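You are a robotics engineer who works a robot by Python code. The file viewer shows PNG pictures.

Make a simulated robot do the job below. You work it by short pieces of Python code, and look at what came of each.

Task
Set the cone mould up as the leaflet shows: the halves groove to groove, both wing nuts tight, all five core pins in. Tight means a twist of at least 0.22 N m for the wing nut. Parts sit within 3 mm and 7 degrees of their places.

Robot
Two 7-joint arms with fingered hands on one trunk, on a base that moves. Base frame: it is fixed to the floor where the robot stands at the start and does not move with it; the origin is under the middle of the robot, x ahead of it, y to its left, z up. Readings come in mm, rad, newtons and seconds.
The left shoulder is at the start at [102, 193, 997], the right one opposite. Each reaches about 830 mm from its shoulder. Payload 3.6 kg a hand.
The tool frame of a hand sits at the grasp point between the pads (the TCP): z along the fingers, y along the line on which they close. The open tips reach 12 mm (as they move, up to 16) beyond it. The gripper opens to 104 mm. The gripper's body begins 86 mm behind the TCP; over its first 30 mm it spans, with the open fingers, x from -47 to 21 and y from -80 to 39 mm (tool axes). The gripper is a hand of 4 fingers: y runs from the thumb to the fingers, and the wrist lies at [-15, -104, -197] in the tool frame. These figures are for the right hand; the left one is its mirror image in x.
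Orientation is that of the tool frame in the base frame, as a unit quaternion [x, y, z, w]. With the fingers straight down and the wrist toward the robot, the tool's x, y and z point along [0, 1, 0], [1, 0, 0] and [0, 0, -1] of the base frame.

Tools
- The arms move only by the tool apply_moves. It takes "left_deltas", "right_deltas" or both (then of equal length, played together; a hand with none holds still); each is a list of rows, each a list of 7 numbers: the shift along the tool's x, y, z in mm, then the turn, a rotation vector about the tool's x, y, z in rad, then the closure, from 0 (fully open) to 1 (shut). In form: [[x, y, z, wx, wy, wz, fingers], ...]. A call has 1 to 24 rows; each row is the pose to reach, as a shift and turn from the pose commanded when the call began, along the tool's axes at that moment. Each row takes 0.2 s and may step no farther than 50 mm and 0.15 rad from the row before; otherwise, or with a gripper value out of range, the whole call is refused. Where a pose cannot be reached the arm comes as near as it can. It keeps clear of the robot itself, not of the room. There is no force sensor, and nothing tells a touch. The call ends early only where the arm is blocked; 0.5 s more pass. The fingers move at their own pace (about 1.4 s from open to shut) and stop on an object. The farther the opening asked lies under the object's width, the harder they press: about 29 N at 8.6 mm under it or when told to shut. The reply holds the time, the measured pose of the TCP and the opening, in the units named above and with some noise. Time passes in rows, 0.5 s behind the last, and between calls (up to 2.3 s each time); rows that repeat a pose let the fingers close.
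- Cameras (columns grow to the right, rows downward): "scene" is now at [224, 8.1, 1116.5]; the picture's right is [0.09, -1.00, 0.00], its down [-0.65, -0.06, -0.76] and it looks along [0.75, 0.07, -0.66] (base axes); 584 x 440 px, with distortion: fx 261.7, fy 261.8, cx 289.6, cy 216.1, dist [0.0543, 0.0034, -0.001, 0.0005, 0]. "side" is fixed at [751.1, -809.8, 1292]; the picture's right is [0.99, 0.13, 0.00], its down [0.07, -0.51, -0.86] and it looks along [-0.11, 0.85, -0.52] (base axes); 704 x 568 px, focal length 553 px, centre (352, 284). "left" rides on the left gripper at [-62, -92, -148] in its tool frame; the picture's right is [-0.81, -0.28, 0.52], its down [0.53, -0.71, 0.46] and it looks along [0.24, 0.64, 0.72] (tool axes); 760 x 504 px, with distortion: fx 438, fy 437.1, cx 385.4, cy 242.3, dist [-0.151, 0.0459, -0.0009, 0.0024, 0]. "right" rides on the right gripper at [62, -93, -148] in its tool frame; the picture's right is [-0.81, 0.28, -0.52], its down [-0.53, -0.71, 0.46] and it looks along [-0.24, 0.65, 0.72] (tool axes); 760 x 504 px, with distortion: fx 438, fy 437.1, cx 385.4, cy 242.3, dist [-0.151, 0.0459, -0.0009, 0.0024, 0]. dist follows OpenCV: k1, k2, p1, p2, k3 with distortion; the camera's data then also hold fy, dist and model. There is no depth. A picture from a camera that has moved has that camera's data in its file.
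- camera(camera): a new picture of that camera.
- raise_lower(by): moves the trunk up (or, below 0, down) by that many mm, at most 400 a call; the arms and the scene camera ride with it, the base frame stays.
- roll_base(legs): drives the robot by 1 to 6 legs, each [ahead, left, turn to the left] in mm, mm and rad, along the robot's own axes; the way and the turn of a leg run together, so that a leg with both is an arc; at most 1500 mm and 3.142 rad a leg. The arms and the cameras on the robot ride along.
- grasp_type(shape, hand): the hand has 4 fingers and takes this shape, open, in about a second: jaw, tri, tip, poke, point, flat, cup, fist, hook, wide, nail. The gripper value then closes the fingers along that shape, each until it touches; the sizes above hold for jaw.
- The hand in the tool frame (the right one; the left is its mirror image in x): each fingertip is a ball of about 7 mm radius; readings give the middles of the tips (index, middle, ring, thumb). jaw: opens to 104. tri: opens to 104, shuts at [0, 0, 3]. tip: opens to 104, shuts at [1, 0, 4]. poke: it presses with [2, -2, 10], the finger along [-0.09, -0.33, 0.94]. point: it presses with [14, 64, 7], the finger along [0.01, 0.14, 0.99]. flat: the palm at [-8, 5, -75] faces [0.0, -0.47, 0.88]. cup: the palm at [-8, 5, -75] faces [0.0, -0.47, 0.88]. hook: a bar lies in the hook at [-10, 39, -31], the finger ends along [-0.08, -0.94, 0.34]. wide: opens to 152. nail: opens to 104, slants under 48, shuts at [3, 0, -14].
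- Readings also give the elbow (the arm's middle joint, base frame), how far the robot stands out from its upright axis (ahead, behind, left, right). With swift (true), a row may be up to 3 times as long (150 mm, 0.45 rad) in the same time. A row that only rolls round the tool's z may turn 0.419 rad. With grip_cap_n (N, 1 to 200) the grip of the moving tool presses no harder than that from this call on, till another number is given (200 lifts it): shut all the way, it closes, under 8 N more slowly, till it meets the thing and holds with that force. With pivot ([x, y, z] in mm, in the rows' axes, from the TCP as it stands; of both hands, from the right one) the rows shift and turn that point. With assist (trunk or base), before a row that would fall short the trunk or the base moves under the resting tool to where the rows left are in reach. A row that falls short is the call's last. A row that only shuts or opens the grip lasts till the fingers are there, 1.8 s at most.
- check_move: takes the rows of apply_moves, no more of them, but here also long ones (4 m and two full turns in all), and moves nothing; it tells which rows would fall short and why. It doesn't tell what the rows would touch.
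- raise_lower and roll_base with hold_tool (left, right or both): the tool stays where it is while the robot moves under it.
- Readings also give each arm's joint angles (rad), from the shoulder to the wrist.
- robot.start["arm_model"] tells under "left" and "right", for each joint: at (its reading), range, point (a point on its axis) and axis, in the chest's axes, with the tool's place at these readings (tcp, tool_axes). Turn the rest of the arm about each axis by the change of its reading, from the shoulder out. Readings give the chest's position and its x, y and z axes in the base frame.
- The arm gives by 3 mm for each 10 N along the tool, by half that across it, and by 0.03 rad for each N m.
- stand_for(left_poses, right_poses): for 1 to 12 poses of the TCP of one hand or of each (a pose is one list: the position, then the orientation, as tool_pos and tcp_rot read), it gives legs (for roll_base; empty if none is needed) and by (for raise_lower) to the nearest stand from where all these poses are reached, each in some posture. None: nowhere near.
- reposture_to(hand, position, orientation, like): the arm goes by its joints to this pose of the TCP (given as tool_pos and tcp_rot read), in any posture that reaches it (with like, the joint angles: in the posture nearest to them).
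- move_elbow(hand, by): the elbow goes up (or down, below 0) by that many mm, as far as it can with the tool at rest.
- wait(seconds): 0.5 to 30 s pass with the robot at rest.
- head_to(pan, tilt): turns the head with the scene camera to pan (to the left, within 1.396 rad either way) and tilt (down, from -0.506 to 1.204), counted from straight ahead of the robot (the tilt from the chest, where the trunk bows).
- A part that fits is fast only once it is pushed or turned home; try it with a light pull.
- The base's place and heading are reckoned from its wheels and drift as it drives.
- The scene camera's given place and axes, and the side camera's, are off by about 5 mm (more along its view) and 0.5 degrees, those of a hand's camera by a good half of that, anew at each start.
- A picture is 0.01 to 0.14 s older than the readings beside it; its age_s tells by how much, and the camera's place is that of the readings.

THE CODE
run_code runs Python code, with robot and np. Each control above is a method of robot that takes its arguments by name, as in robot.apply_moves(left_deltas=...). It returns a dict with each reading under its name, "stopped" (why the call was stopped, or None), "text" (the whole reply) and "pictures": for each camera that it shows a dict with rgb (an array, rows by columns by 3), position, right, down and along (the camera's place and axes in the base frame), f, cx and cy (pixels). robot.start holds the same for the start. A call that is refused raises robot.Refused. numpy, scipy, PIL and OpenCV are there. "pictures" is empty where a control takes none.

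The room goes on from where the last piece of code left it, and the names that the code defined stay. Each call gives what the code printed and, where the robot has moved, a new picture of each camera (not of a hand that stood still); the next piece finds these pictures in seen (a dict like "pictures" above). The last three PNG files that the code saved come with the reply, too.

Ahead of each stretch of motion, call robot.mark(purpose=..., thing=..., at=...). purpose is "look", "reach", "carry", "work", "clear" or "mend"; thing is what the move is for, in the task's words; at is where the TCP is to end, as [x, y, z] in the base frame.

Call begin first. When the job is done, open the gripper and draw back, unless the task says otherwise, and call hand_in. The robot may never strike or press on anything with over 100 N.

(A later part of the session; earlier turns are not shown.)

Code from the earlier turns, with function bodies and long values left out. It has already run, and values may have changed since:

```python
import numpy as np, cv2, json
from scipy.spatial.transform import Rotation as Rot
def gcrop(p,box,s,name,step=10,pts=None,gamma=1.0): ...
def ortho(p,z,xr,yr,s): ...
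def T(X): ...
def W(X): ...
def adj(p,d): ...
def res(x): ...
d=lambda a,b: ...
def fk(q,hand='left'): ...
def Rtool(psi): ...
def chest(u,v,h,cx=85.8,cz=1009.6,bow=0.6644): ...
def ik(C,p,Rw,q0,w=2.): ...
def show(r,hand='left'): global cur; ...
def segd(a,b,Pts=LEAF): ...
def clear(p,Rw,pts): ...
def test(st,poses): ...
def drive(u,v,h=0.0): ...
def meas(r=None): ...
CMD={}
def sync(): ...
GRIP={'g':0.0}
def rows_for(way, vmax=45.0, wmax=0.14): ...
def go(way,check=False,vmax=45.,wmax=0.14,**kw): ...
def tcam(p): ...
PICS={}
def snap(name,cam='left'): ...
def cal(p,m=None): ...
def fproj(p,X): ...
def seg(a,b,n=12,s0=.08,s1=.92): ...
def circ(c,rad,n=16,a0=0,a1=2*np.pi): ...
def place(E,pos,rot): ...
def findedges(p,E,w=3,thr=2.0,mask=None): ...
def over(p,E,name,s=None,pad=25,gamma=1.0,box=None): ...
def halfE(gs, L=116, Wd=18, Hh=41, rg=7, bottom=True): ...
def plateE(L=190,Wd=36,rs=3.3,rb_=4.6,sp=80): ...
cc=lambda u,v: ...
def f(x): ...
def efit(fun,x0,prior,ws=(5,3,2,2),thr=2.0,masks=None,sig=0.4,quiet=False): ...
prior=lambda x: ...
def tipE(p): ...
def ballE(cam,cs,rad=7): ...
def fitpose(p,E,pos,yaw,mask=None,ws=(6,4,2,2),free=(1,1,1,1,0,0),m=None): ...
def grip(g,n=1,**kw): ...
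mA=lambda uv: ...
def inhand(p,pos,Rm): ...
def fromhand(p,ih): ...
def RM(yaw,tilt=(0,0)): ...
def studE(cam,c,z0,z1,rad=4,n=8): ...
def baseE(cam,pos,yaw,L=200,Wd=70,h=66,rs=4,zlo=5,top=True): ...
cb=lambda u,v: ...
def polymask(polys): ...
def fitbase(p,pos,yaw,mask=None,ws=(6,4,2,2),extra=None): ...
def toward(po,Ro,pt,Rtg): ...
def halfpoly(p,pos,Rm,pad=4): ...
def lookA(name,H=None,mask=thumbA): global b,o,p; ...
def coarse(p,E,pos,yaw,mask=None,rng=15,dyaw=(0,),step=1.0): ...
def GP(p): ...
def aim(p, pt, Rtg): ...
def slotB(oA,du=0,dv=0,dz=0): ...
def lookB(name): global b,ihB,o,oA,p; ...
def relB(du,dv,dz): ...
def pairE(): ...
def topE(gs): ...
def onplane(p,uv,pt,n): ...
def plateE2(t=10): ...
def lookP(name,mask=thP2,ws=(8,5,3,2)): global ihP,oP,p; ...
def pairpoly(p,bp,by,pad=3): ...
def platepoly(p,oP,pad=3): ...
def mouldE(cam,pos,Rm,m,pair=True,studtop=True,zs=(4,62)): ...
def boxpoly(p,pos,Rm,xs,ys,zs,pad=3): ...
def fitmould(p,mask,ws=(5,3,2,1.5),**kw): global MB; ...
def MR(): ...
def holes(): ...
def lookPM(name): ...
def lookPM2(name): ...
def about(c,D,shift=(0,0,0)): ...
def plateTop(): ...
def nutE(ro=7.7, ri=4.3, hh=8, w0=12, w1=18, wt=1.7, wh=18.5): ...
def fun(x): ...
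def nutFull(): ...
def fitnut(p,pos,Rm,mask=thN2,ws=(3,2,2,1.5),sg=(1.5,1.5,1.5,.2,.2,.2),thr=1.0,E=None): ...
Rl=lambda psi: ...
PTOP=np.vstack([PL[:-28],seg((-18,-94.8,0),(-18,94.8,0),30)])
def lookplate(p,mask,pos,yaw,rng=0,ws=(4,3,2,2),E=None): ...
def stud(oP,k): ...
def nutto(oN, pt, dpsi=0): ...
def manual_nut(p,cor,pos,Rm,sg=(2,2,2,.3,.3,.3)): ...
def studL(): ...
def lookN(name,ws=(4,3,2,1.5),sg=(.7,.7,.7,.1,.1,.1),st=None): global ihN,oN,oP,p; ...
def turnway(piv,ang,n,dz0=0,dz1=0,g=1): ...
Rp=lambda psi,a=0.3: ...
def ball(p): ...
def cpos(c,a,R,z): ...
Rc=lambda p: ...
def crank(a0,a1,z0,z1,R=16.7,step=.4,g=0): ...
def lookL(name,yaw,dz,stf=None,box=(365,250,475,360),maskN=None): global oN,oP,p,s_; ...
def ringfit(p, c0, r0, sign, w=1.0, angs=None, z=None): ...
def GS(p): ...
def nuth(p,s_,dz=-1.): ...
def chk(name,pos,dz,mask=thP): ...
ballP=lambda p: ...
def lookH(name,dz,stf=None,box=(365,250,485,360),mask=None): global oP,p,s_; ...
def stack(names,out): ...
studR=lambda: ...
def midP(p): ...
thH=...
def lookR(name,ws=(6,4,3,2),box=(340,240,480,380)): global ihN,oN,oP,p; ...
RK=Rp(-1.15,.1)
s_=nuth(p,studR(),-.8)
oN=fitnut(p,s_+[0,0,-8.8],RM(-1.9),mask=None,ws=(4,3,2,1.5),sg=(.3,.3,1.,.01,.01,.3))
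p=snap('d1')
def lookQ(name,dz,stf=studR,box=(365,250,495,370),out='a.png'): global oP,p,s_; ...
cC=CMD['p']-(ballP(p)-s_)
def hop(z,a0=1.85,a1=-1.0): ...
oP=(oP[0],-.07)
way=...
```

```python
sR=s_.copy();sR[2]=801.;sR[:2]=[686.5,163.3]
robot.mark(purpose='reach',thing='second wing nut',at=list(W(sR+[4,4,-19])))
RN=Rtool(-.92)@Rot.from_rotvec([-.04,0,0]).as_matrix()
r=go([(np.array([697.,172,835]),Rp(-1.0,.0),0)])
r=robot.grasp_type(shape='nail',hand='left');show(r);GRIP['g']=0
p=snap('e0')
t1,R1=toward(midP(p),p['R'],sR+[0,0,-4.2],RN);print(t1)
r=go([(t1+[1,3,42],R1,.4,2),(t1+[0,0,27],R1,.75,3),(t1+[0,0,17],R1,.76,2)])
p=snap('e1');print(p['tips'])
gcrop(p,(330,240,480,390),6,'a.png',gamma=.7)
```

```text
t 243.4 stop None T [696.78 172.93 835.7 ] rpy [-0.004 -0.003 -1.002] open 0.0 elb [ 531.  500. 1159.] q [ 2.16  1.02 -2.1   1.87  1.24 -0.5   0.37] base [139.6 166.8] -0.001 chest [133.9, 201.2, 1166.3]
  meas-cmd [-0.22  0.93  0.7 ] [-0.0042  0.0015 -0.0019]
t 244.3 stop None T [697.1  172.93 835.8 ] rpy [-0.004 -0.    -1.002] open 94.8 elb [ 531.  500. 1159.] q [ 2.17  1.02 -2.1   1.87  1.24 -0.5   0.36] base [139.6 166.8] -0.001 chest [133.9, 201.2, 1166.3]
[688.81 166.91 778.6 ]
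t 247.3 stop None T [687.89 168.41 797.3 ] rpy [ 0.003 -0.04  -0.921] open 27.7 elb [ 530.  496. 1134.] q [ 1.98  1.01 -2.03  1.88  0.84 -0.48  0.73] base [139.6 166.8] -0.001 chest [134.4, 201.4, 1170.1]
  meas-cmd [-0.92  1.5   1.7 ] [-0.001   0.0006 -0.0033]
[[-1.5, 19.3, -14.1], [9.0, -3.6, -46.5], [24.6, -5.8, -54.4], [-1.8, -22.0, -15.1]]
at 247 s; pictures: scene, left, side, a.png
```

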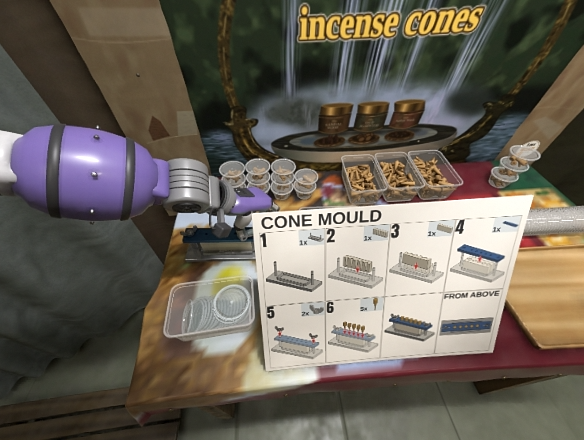

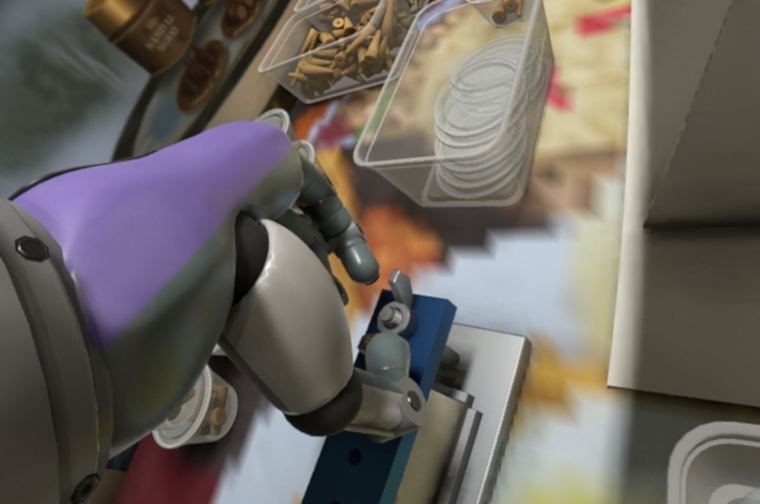

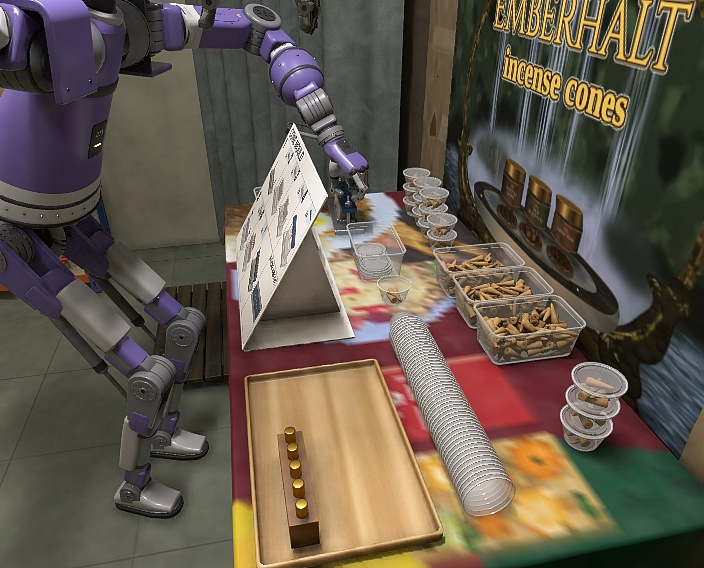

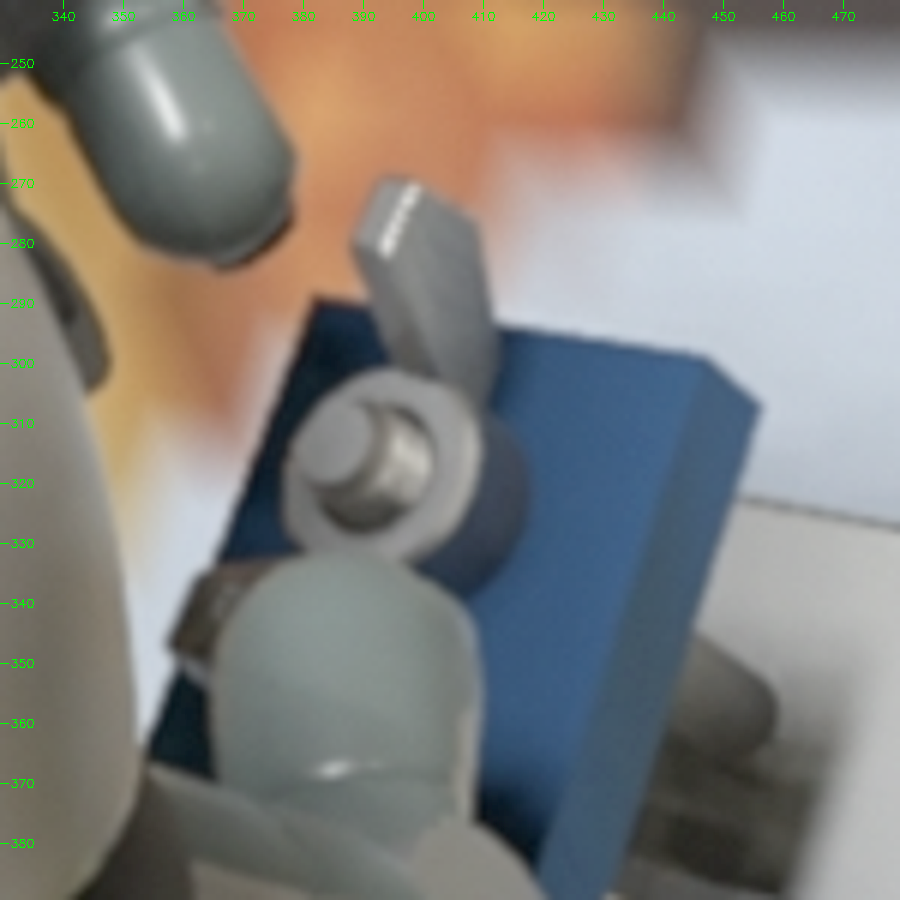

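```python
thE=polymask([[(0,170),(150,150),(250,115),(300,135),(385,260),(385,285),(355,290),(355,330),(385,330),(410,342),(412,372),(430,390),(425,425),(370,445),(340,442),(200,420),(110,460),(110,504),(0,504)]])
SR=np.array([-.75,-79.55,14.1])
def lookE(ws=(5,4,3,2),box=(330,240,480,390),yawN=None,stf=studR,out='a.png',mask=None,rng=4):
    global oP,oN,s_
    m=mask or thE
    pos,yaw=coarse(p,PTOP,oP[0],oP[1],m,rng=rng,dyaw=(-.04,-.02,0,.02,.04))
    oP=lookplate(p,m,pos,yaw,ws=ws);s_=stf()
    E=[circ(s_,3.,16),oP[3][0][1]]
    if yawN is not None:
        oN=fitnut(p,s_+[0,0,-12.7],RM(yawN),mask=m,ws=(5,4,3,2,1.5),sg=(.5,.5,.5,.01,.01,.3));E.append(oN[2]);print('nut-stud',oN[0]-s_,'nut yaw - plate yaw',Rot.from_matrix(oN[1]).as_euler('zxy')[0]-oP[1])
    print('stud',s_,'mid-stud',midP(p)-s_,p['tips'][0],p['tips'][3])
    over(p,np.vstack(E),out,gamma=.7,box=box)
lookE(yawN=-.15)
t1=CMD['p']+(s_+[0,0,-4.3]-midP(p));print(t1-CMD['p'])
r=go([(t1+[0,0,9],CMD['R'],.76,1),(t1,CMD['R'],.76,2)])
p=snap('e2');lookE(yawN=-.15,out='b.png')
```

```text
coarse (np.float64(305.2599412574992), np.float64(0.0), np.float64(0.0), 0)
n 31 med px 0.164
 pos [693.14 242.81 785.8 ] yaw -0.0717 tilt -0.0000 0.0000 sd [0.184 0.062 0.234 0.002 0.    0.   ]
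n 56 med px 0.329
 nut [686.5  163.46 787.25] zxy [-0.165 -0.003 -0.009] sd [0.24 0.13 0.31 0.01 0.01 0.01] in grasp [-1.52 -1.   10.07]
nut-stud [ -0.19  -0.05 -12.65] nut yaw - plate yaw -0.09305348627528227
stud [686.69 163.51 799.9 ] mid-stud [-1.59 -0.12 12.  ] [-1.5, 19.3, -14.1] [-1.8, -22.0, -15.1]
[  1.59   0.12 -16.3 ]
t 248.4 stop None T [689.39 166.93 779.3 ] rpy [ 0.003 -0.04  -0.921] open 24.9 elb [ 536.  491. 1119.] q [ 1.93  0.99 -2.01  1.84  0.8  -0.46  0.74] base [139.6 166.8] -0.001 chest [134.3, 201.4, 1170.2]
  meas-cmd [-1.01 -0.1   0.01] [-0.001   0.0006 -0.0033]
coarse (np.float64(234.0664834921509), np.float64(3.0), np.float64(-1.0), -0.04)
n 26 med px 0.203
 pos [693.47 242.19 787.95] yaw -0.0687 tilt -0.0000 0.0000 sd [0.183 0.059 0.215 0.003 0.    0.   ]
n 37 med px 0.309
 nut [687.03 162.78 789.43] zxy [-0.177 -0.007 -0.002] sd [0.27 0.13 0.32 0.01 0.01 0.01] in grasp [-2.27 -1.57 -6.55]
nut-stud [ -0.23  -0.1  -12.62] nut yaw - plate yaw -0.10857840480346265
stud [687.26 162.88 802.05] mid-stud [-0.25 -0.68 -4.55] [-2.7, 20.2, -14.4] [-2.0, -20.7, -14.2]
at 248 s; pictures: scene, left, side, a.png, b.png
```

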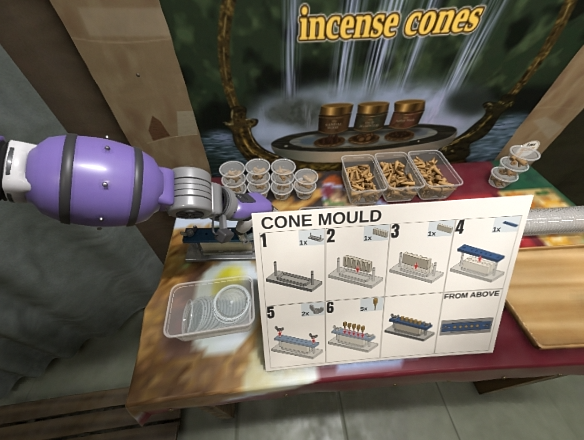

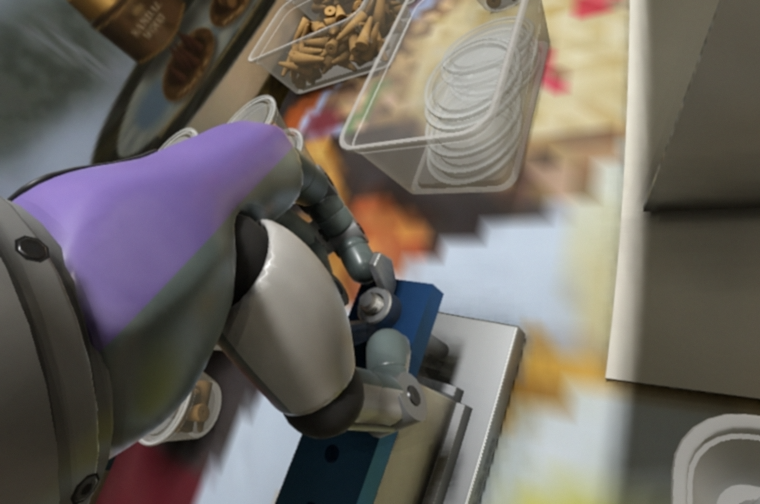

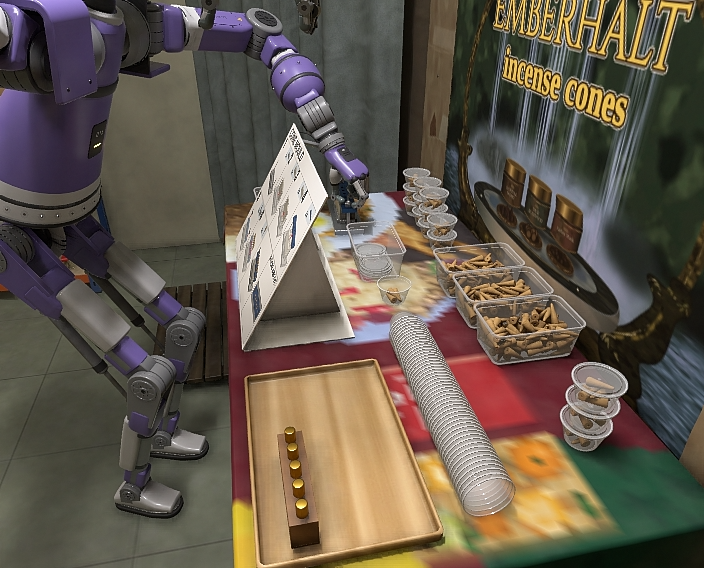

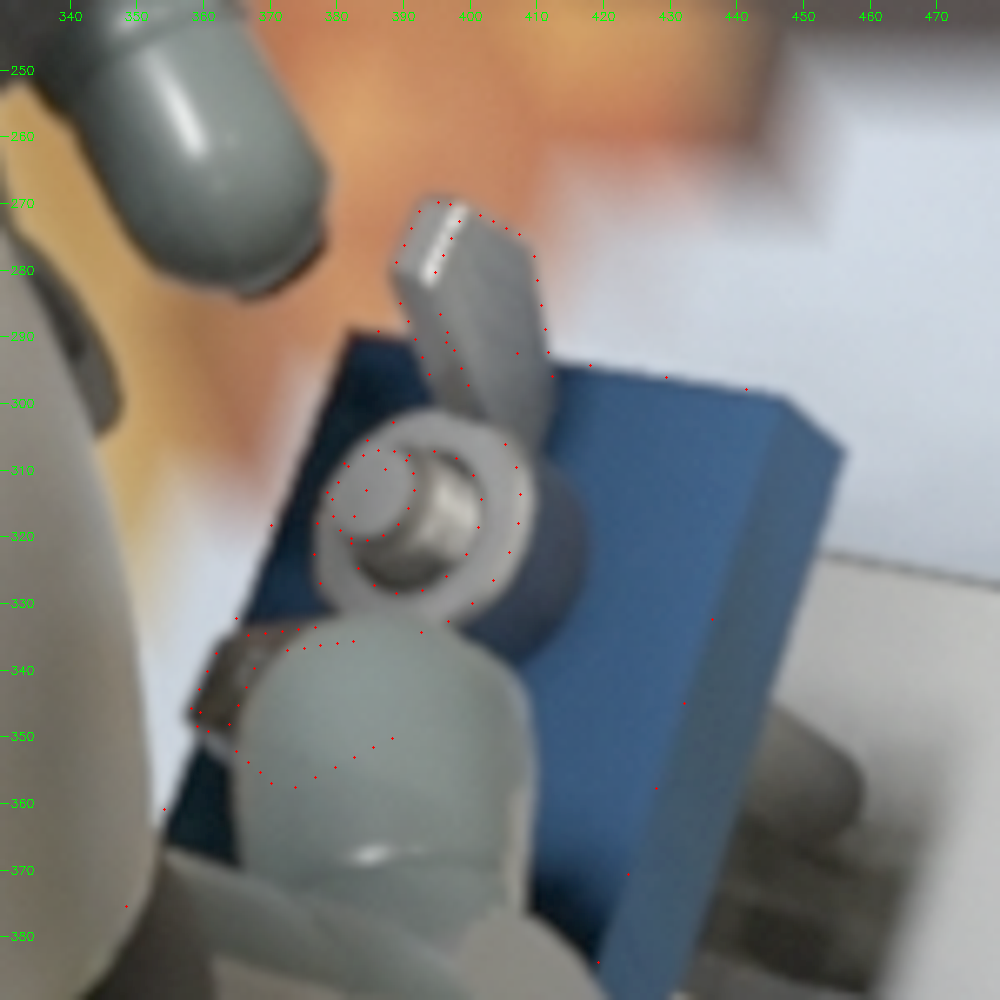

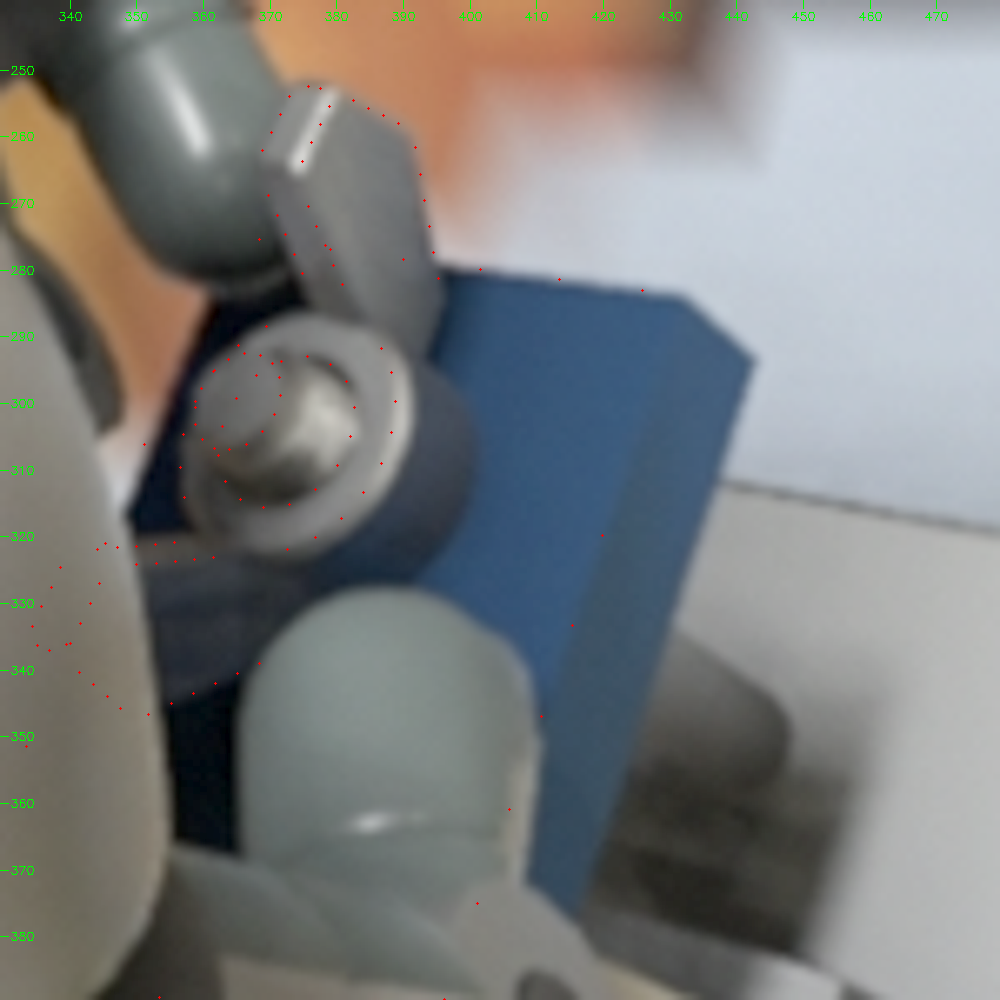

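```python
t1=CMD['p']+CMD['R'][:,0]*1.2
robot.mark(purpose='work',thing='second wing nut',at=list(W(t1+[8,-6,0])))
r=go([(t1,CMD['R'],.8,1),(t1,CMD['R'],1.,1)],grip_cap_n=18)
p=snap('e3');print(p['tips']);gcrop(p,(330,240,450,380),7,'x1.png',gamma=.7)
t2=t1+[8.5,-6,0]
piv=t2+CMD['R']@np.array([-3.5,-1.7,-6.]);R0_=CMD['R']
way=[(t2,R0_,1,3)]
for i in range(1,7):
    D=Rot.from_euler('z',-.8*i/6).as_matrix();way.append((piv+D@(t2-piv)-[0,0,.15*i],D@R0_,1,1))
r=go(way)
p=snap('e4');oP=(oP[0]+[4,-6,0],-.02)
lookE(yawN=-.95,mask=thH,rng=6,box=(330,240,500,400),out='b.png')
```

```text
t 250.0 stop None T [693.53 168.77 780.2 ] rpy [ 0.004 -0.039 -0.92 ] open 11.2 elb [ 533.  494. 1121.] q [ 1.94  0.99 -2.02  1.84  0.81 -0.45  0.74] base [139.64 166.89] -0.001 chest [134.5, 201.7, 1170.1]
  meas-cmd [2.17 1.01 0.9 ] [ 0.001   0.001  -0.0016]
[[-8.0, 12.0, -13.1], [9.6, -3.5, -55.0], [24.9, -6.9, -63.0], [-3.7, -13.9, -16.6]]
t 252.3 stop None T [695.24 160.34 780.7 ] rpy [ 0.001 -0.048 -1.718] open 10.5 elb [ 549.  458. 1097.] q [ 1.82  0.87 -1.8   1.41  2.2  -0.75 -1.25] base [139.6 166.8] -0.001 chest [132.3, 201.7, 1170.4]
  meas-cmd [-3.84  1.61  2.3 ] [-0.0079  0.0041 -0.0004]
coarse (np.float64(585.9966300069736), np.float64(-5.0), np.float64(6.0), -0.04)
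n 38 med px 0.415
 pos [693.29 242.24 787.93] yaw -0.0834 tilt 0.0000 -0.0000 sd [0.104 0.118 0.268 0.002 0.    0.   ]
n 6 med px 0.174
 nut [686.37 162.9  789.51] zxy [-0.82  -0.001 -0.003] sd [0.42 0.49 0.49 0.01 0.01 0.04] in grasp [-9.46 -3.67 -6.86]
nut-stud [  0.45  -0.12 -12.51] nut yaw - plate yaw -0.7367446739737552
stud [685.92 163.03 802.03] mid-stud [ 6.86 -3.59 -4.63] [-8.2, 11.2, -13.7] [-7.0, -15.1, -14.6]
at 252 s; pictures: scene, left, side, x1.png, b.png
```

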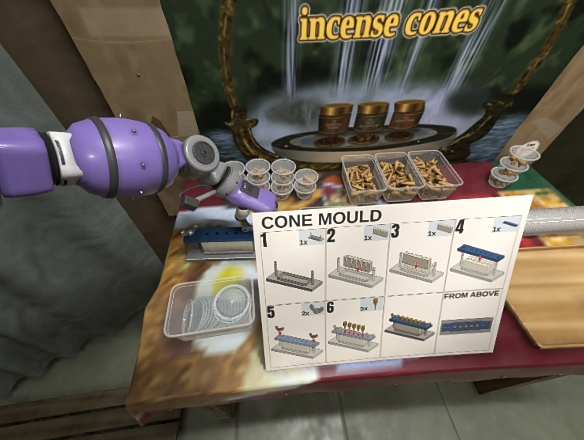

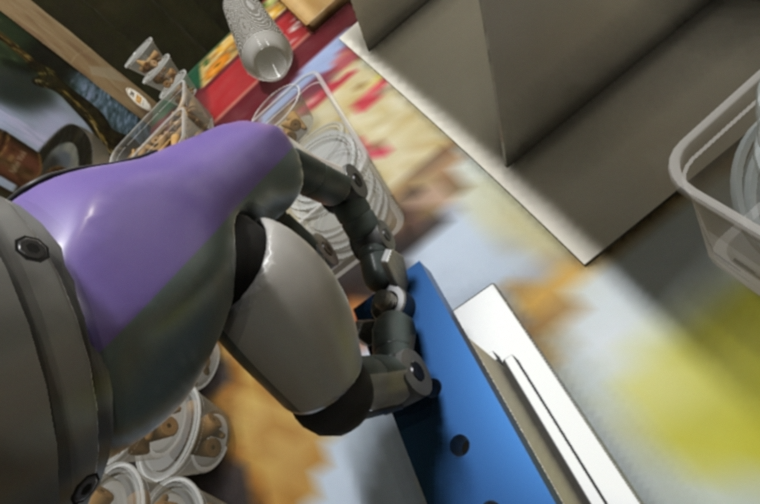

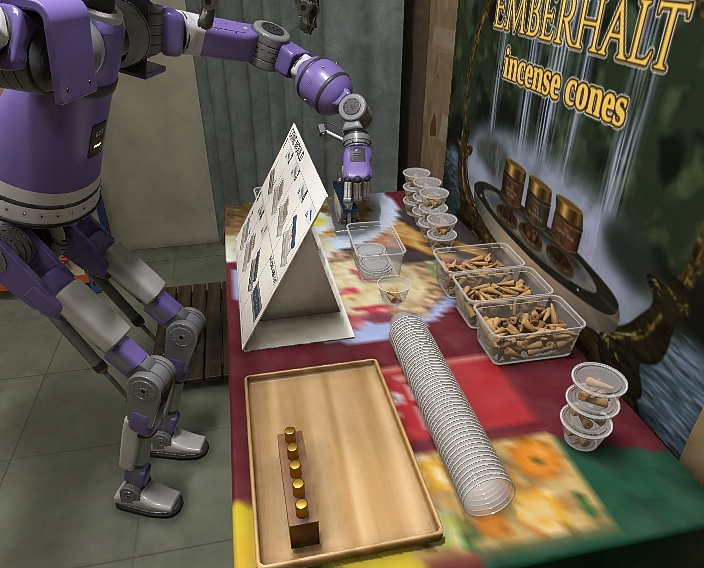

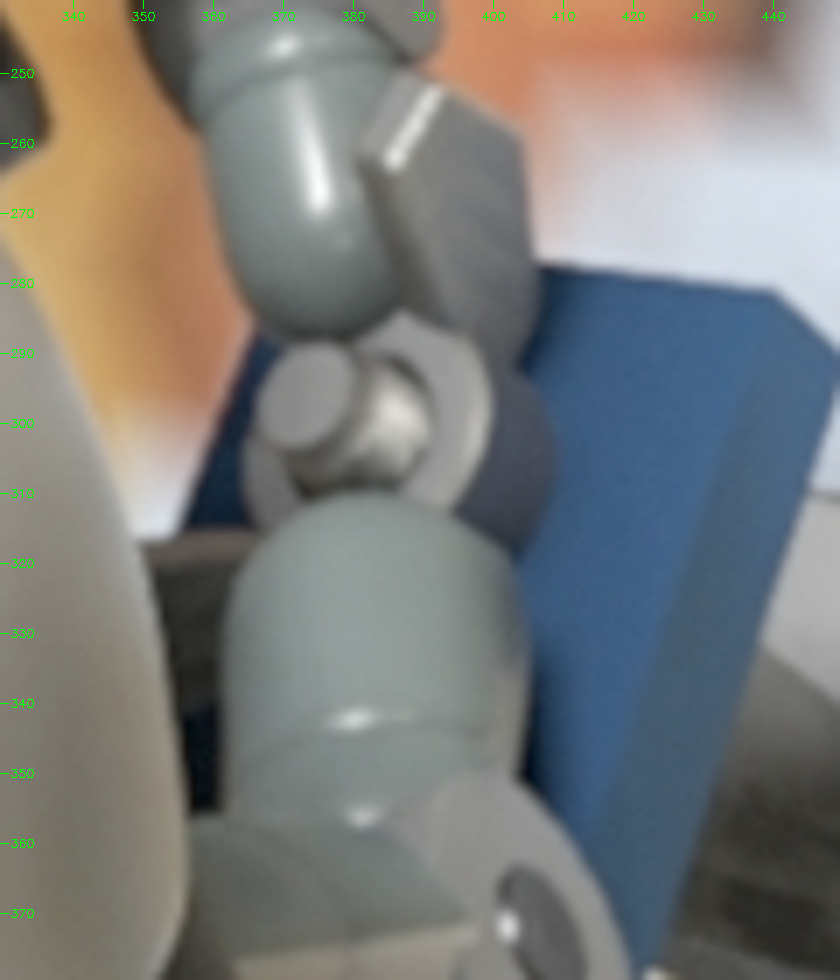

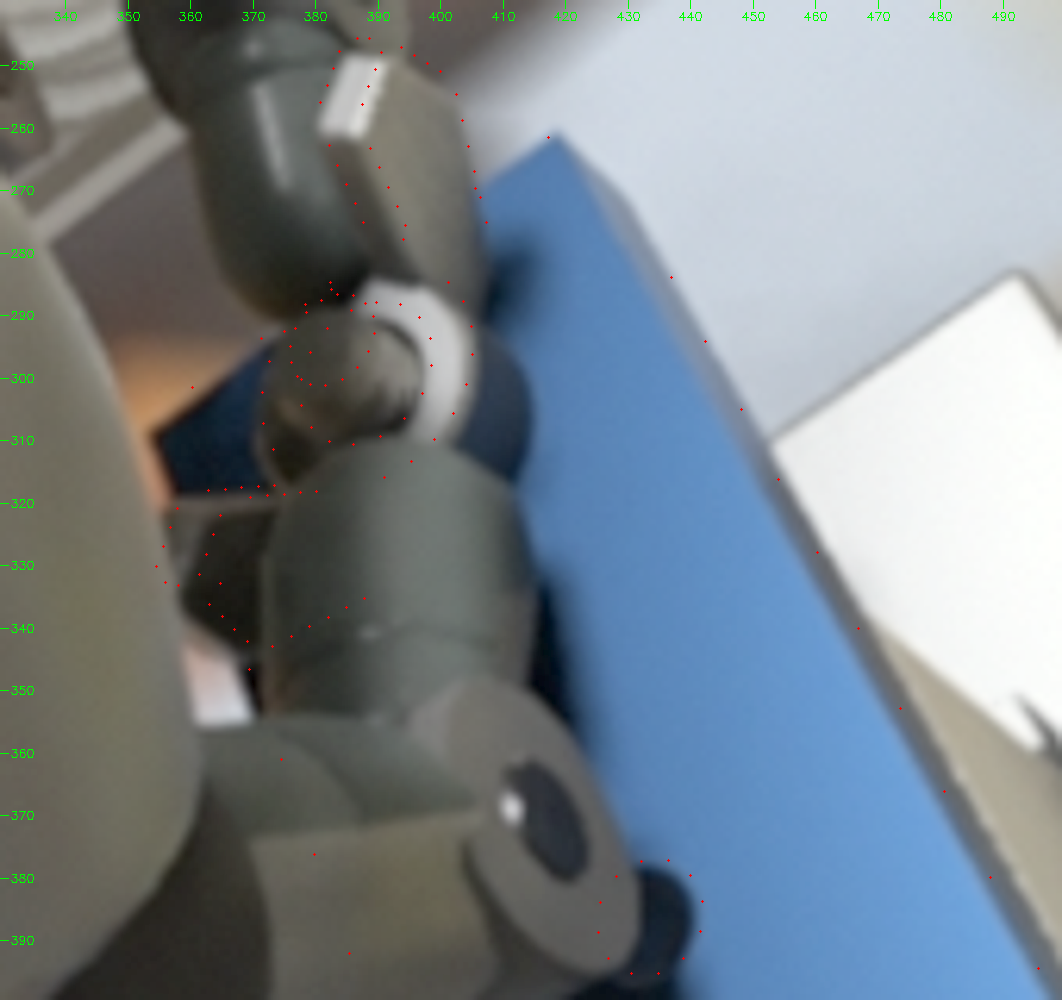

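```python
thH2=polymask([[(0,170),(150,150),(250,115),(300,135),(365,170),(400,235),(412,280),(416,320),(416,352),(436,380),(430,405),(370,425),(340,442),(200,420),(110,460),(110,504),(0,504)]])
thO3=polymask([[(300,504),(300,150),(352,290),(356,320),(372,325),(380,311),(400,309),(416,322),(416,350),(435,375),(430,420),(340,440)]])
def lookF(yawN,stf=studR,box=(330,240,520,460),out='a.png',rng=5,dy=.04):
    global oP,oN,s_
    pos,yaw=coarse(p,PTOP,oP[0],oP[1],thH2,rng=rng,dyaw=np.arange(-dy,dy+.001,.02))
    oP=lookplate(p,thH2,pos,yaw,ws=(5,4,3,2));s_=stf()
    oN=fitnut(p,s_+[0,0,-12.7],RM(yawN),mask=thO3,ws=(6,5,4,3,2,1.5),sg=(.5,.5,.5,.01,.01,.3))
    print('nut-stud',oN[0]-s_,'nut yaw - plate yaw',Rot.from_matrix(oN[1]).as_euler('zxy')[0]-oP[1])
    print('stud',s_,'mid-stud',midP(p)-s_,p['tips'][0],p['tips'][3])
    over(p,np.vstack([circ(s_,3.,16),oP[3][0][1],oN[2]]),out,gamma=.7,box=box)
oP=(np.array([693.5,242,787]),-.07)
lookF(-.82)
p3=p;p=PICS['e3'];oP=(np.array([693.5,242,787]),-.07);lookF(-.2,out='b.png');p=p3
```

```text
coarse (np.float64(556.9591871759867), np.float64(-1.0), np.float64(0.0), np.float64(0.019999999999999997))
n 35 med px 0.348
 pos [693.06 242.47 788.69] yaw -0.0843 tilt 0.0000 -0.0000 sd [0.124 0.138 0.35  0.002 0.    0.   ]
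n 57 med px 0.407
 nut [687.36 163.55 789.57] zxy [-0.873  0.003 -0.009] sd [0.08 0.27 0.3  0.01 0.01 0.01] in grasp [-8.57 -4.45 -6.96]
nut-stud [  1.75   0.28 -13.21] nut yaw - plate yaw -0.7888396547032166
stud [685.62 163.27 802.79] mid-stud [ 7.16 -3.83 -5.39] [-8.2, 11.2, -13.7] [-7.0, -15.1, -14.6]
coarse (np.float64(271.14782138364785), np.float64(1.0), np.float64(1.0), np.float64(-0.04))
n 28 med px 0.179
 pos [693.72 242.61 786.3 ] yaw -0.0670 tilt -0.0000 0.0000 sd [0.18  0.054 0.225 0.002 0.    0.   ]
n 50 med px 0.305
 nut [688.02 162.85 787.32] zxy [-0.352 -0.01   0.002] sd [0.23 0.13 0.29 0.01 0.01 0.01] in grasp [-5.06 -0.68 -5.64]
nut-stud [  0.38  -0.43 -13.07] nut yaw - plate yaw -0.2845981774315801
stud [687.65 163.28 800.4 ] mid-stud [ 2.02  1.41 -4.12] [-8.0, 12.0, -13.1] [-3.7, -13.9, -16.6]
at 252 s; pictures: a.png, b.png
```

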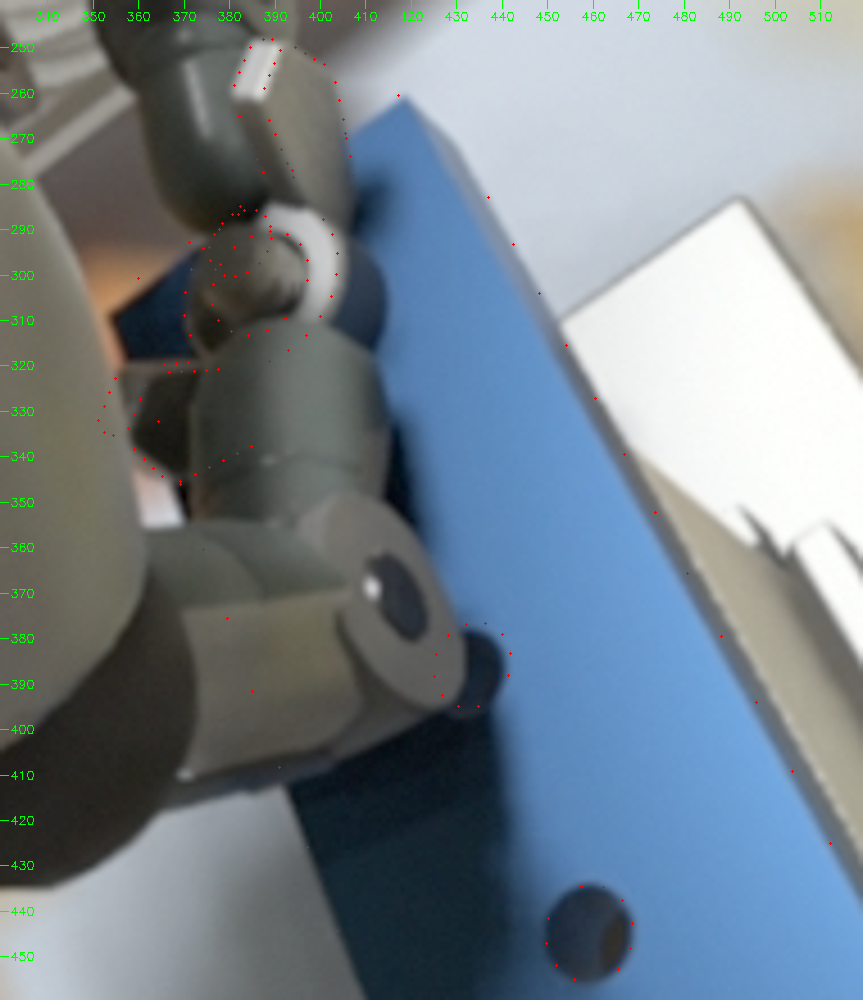

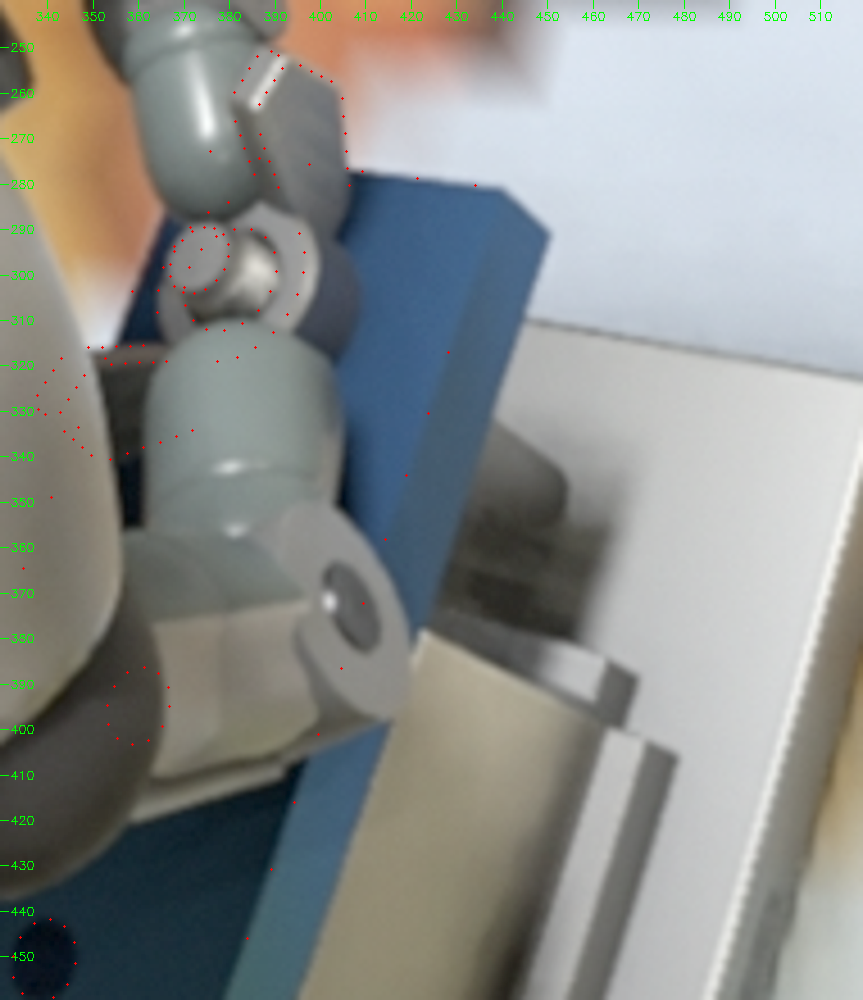

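```python
def turnshift(piv,ang,n,sh,g=1,m=3):
    way=[]
    for i in range(1,n+1):
        D=Rot.from_euler('z',ang*i/n).as_matrix();way.append((piv+D@(CMD['p']-piv)+np.array(sh)*min(1,i/m),D@CMD['R'],g,1))
    return way
sh=np.array([-7.,4.5,0])
way=turnshift(piv,-.6,5,sh);piv=piv+sh
robot.mark(purpose='work',thing='second wing nut',at=list(W(way[-1][0])))
r=go(way)
p=snap('e5');oP=(np.array([693.5,242.5,787]),-.07)
lookF(-1.45,rng=3,dy=.02,box=(330,220,620,460))
```

```text
t 253.7 stop None T [689.71 158.14 781.5 ] rpy [ 0.01  -0.047 -2.316] open 10.4 elb [ 564.  401. 1084.] q [ 1.78  0.67 -1.71  1.08  2.25 -1.25 -1.81] base [139.6 166.8] -0.001 chest [134.5, 200.7, 1170.7]
  meas-cmd [-0.44 -3.7   3.1 ] [-0.0088  0.0009  0.0024]
coarse (np.float64(1214.8346778596872), np.float64(-2.0), np.float64(1.0), np.float64(-0.02))
n 81 med px 0.123
 pos [691.33 243.35 786.84] yaw -0.0766 tilt -0.0000 -0.0000 sd [0.027 0.045 0.119 0.001 0.    0.   ]
n 56 med px 0.265
 nut [684.67 164.02 788.48] zxy [-1.486  0.006 -0.001] sd [0.11 0.26 0.3  0.01 0.01 0.01] in grasp [-6.95 -2.52 -5.95]
nut-stud [  0.17  -0.07 -12.46] nut yaw - plate yaw -1.4096895724616636
stud [684.49 164.09 800.94] mid-stud [ 2.42 -3.92 -3.7 ] [-8.2, 11.2, -13.7] [-5.7, -14.8, -14.6]
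at 254 s; pictures: scene, left, side, a.png
```

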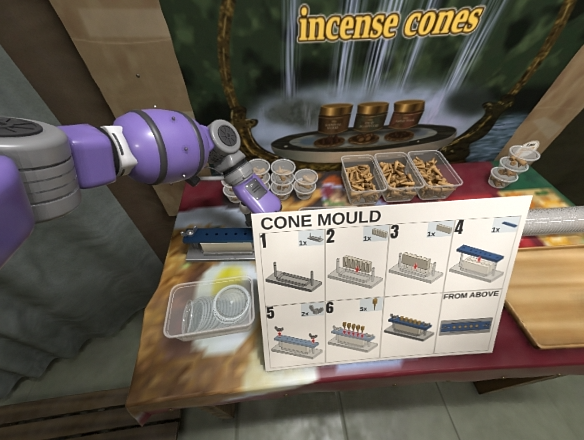

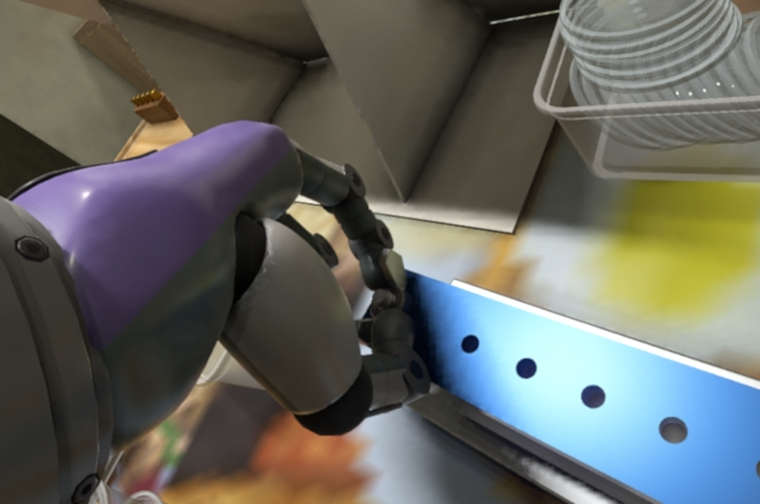

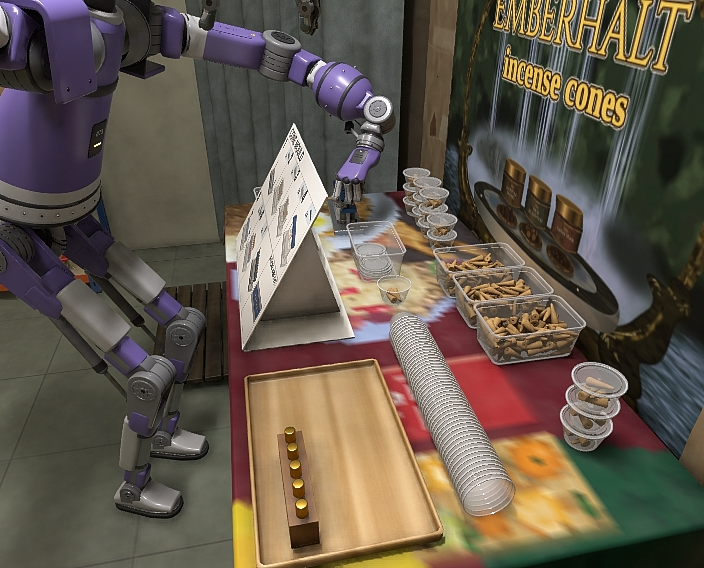

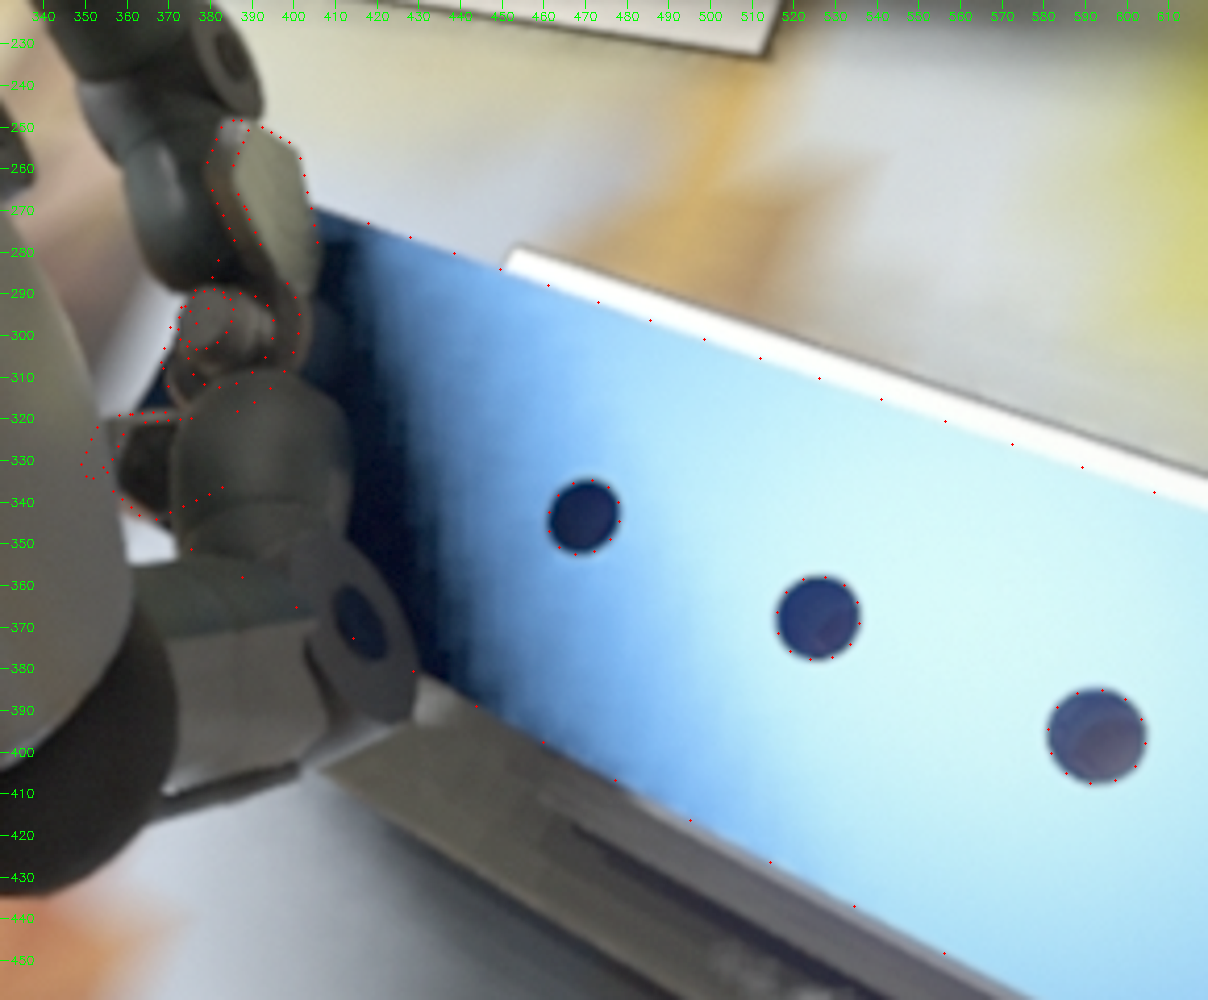

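```python
piv=CMD['p']+CMD['R']@np.array([-6.5,-2.4,-6.]);sh=np.array([.4,-3.2,0.5])
way=turnshift(piv,-.68,5,sh,m=2);piv=piv+sh
txt=robot.check_move(left_deltas=rows_for(way)[0])['text'];print(txt)
if 'every row is in reach' in txt:
    r=go(way)
    p=snap('e6')
    lookF(-2.1,rng=3,dy=.02,box=(330,220,560,420))
    print([l for l in r['text'].split('\n') if 'allow' in l])
print(robot.start['arm_model']['left'])
```

```text
every row is in reach
left fingertips at the last pose, as now bent (base frame): [[581.0, 377.0, 794.0], [602.0, 369.0, 839.0], [611.0, 356.0, 846.0], [605.0, 388.0, 794.0]]
t 255.3 stop None T [685.3  157.35 781.5 ] rpy [ 0.009 -0.046 -2.996] open 9.7 elb [ 577.  311. 1077.] q [ 1.81  0.38 -1.77  0.72  2.13 -1.68 -2.37] base [139.64 166.89] -0.001 chest [134.7, 200.6, 1169.7]
  meas-cmd [-0.57 -0.83  2.6 ] [-0.0055  0.0052  0.0019]
coarse (np.float64(1489.7263412634727), np.float64(-1.0), np.float64(2.0), np.float64(0.0))
n 99 med px 0.106
 pos [690.77 244.82 787.05] yaw -0.0748 tilt 0.0000 0.0000 sd [0.065 0.029 0.103 0.001 0.    0.   ]
n 39 med px 0.454
 nut [684.36 165.09 788.13] zxy [-2.071 -0.002 -0.006] sd [0.25 0.17 0.33 0.01 0.01 0.01] in grasp [-7.56 -2.73 -5.15]
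nut-stud [  0.28  -0.46 -13.02] nut yaw - plate yaw -1.9957777135500971
stud [684.08 165.55 801.15] mid-stud [-0.49 -5.49 -3.45] [-5.9, 10.5, -14.6] [-9.0, -13.4, -14.8]
["left joints allow a turn about the tool's z of: [0.873, -1.571]"]
{'at': [2.2684, 0.58416, -0.84753, 1.85267, 1.14214, -2.0101, 0.98489], 'range': [[-1.15192, 2.96706], [-0.40143, 2.56563], [-2.56563, 2.56563], [0.03491, 2.51327], [-2.86234, 2.86234], [-2.00713, 2.00713], [-3.00197, 3.00197]], 'point': [[20.0, 124.6, 0.0], [20.0, 192.6, 0.0], [79.8, 244.2, 50.2], [216.3, 346.5, 189.7], [207.3, 287.3, 265.7], [152.1, 139.7, 381.9], [205.3, 139.7, 367.7]], 'axis': [[0.0, -1.0, 0.0], [-0.6424, 0.0, 0.7664], [-0.6393, -0.5515, -0.5359], [0.7613, -0.5521, -0.34], [0.2819, 0.754, -0.5933], [-0.2147, -0.5531, -0.805], [-0.9662, 0.0, 0.2577]], 'slides': [False, False, False, False, False, False, False], 'tcp': [356.0, 124.7, 291.0], 'tool_axes': [[-0.0001, 1.0, -0.0002], [0.7873, 0.0001, 0.6166], [0.6166, -0.0001, -0.7873]]}
at 255 s; pictures: scene, left, side, a.png
```

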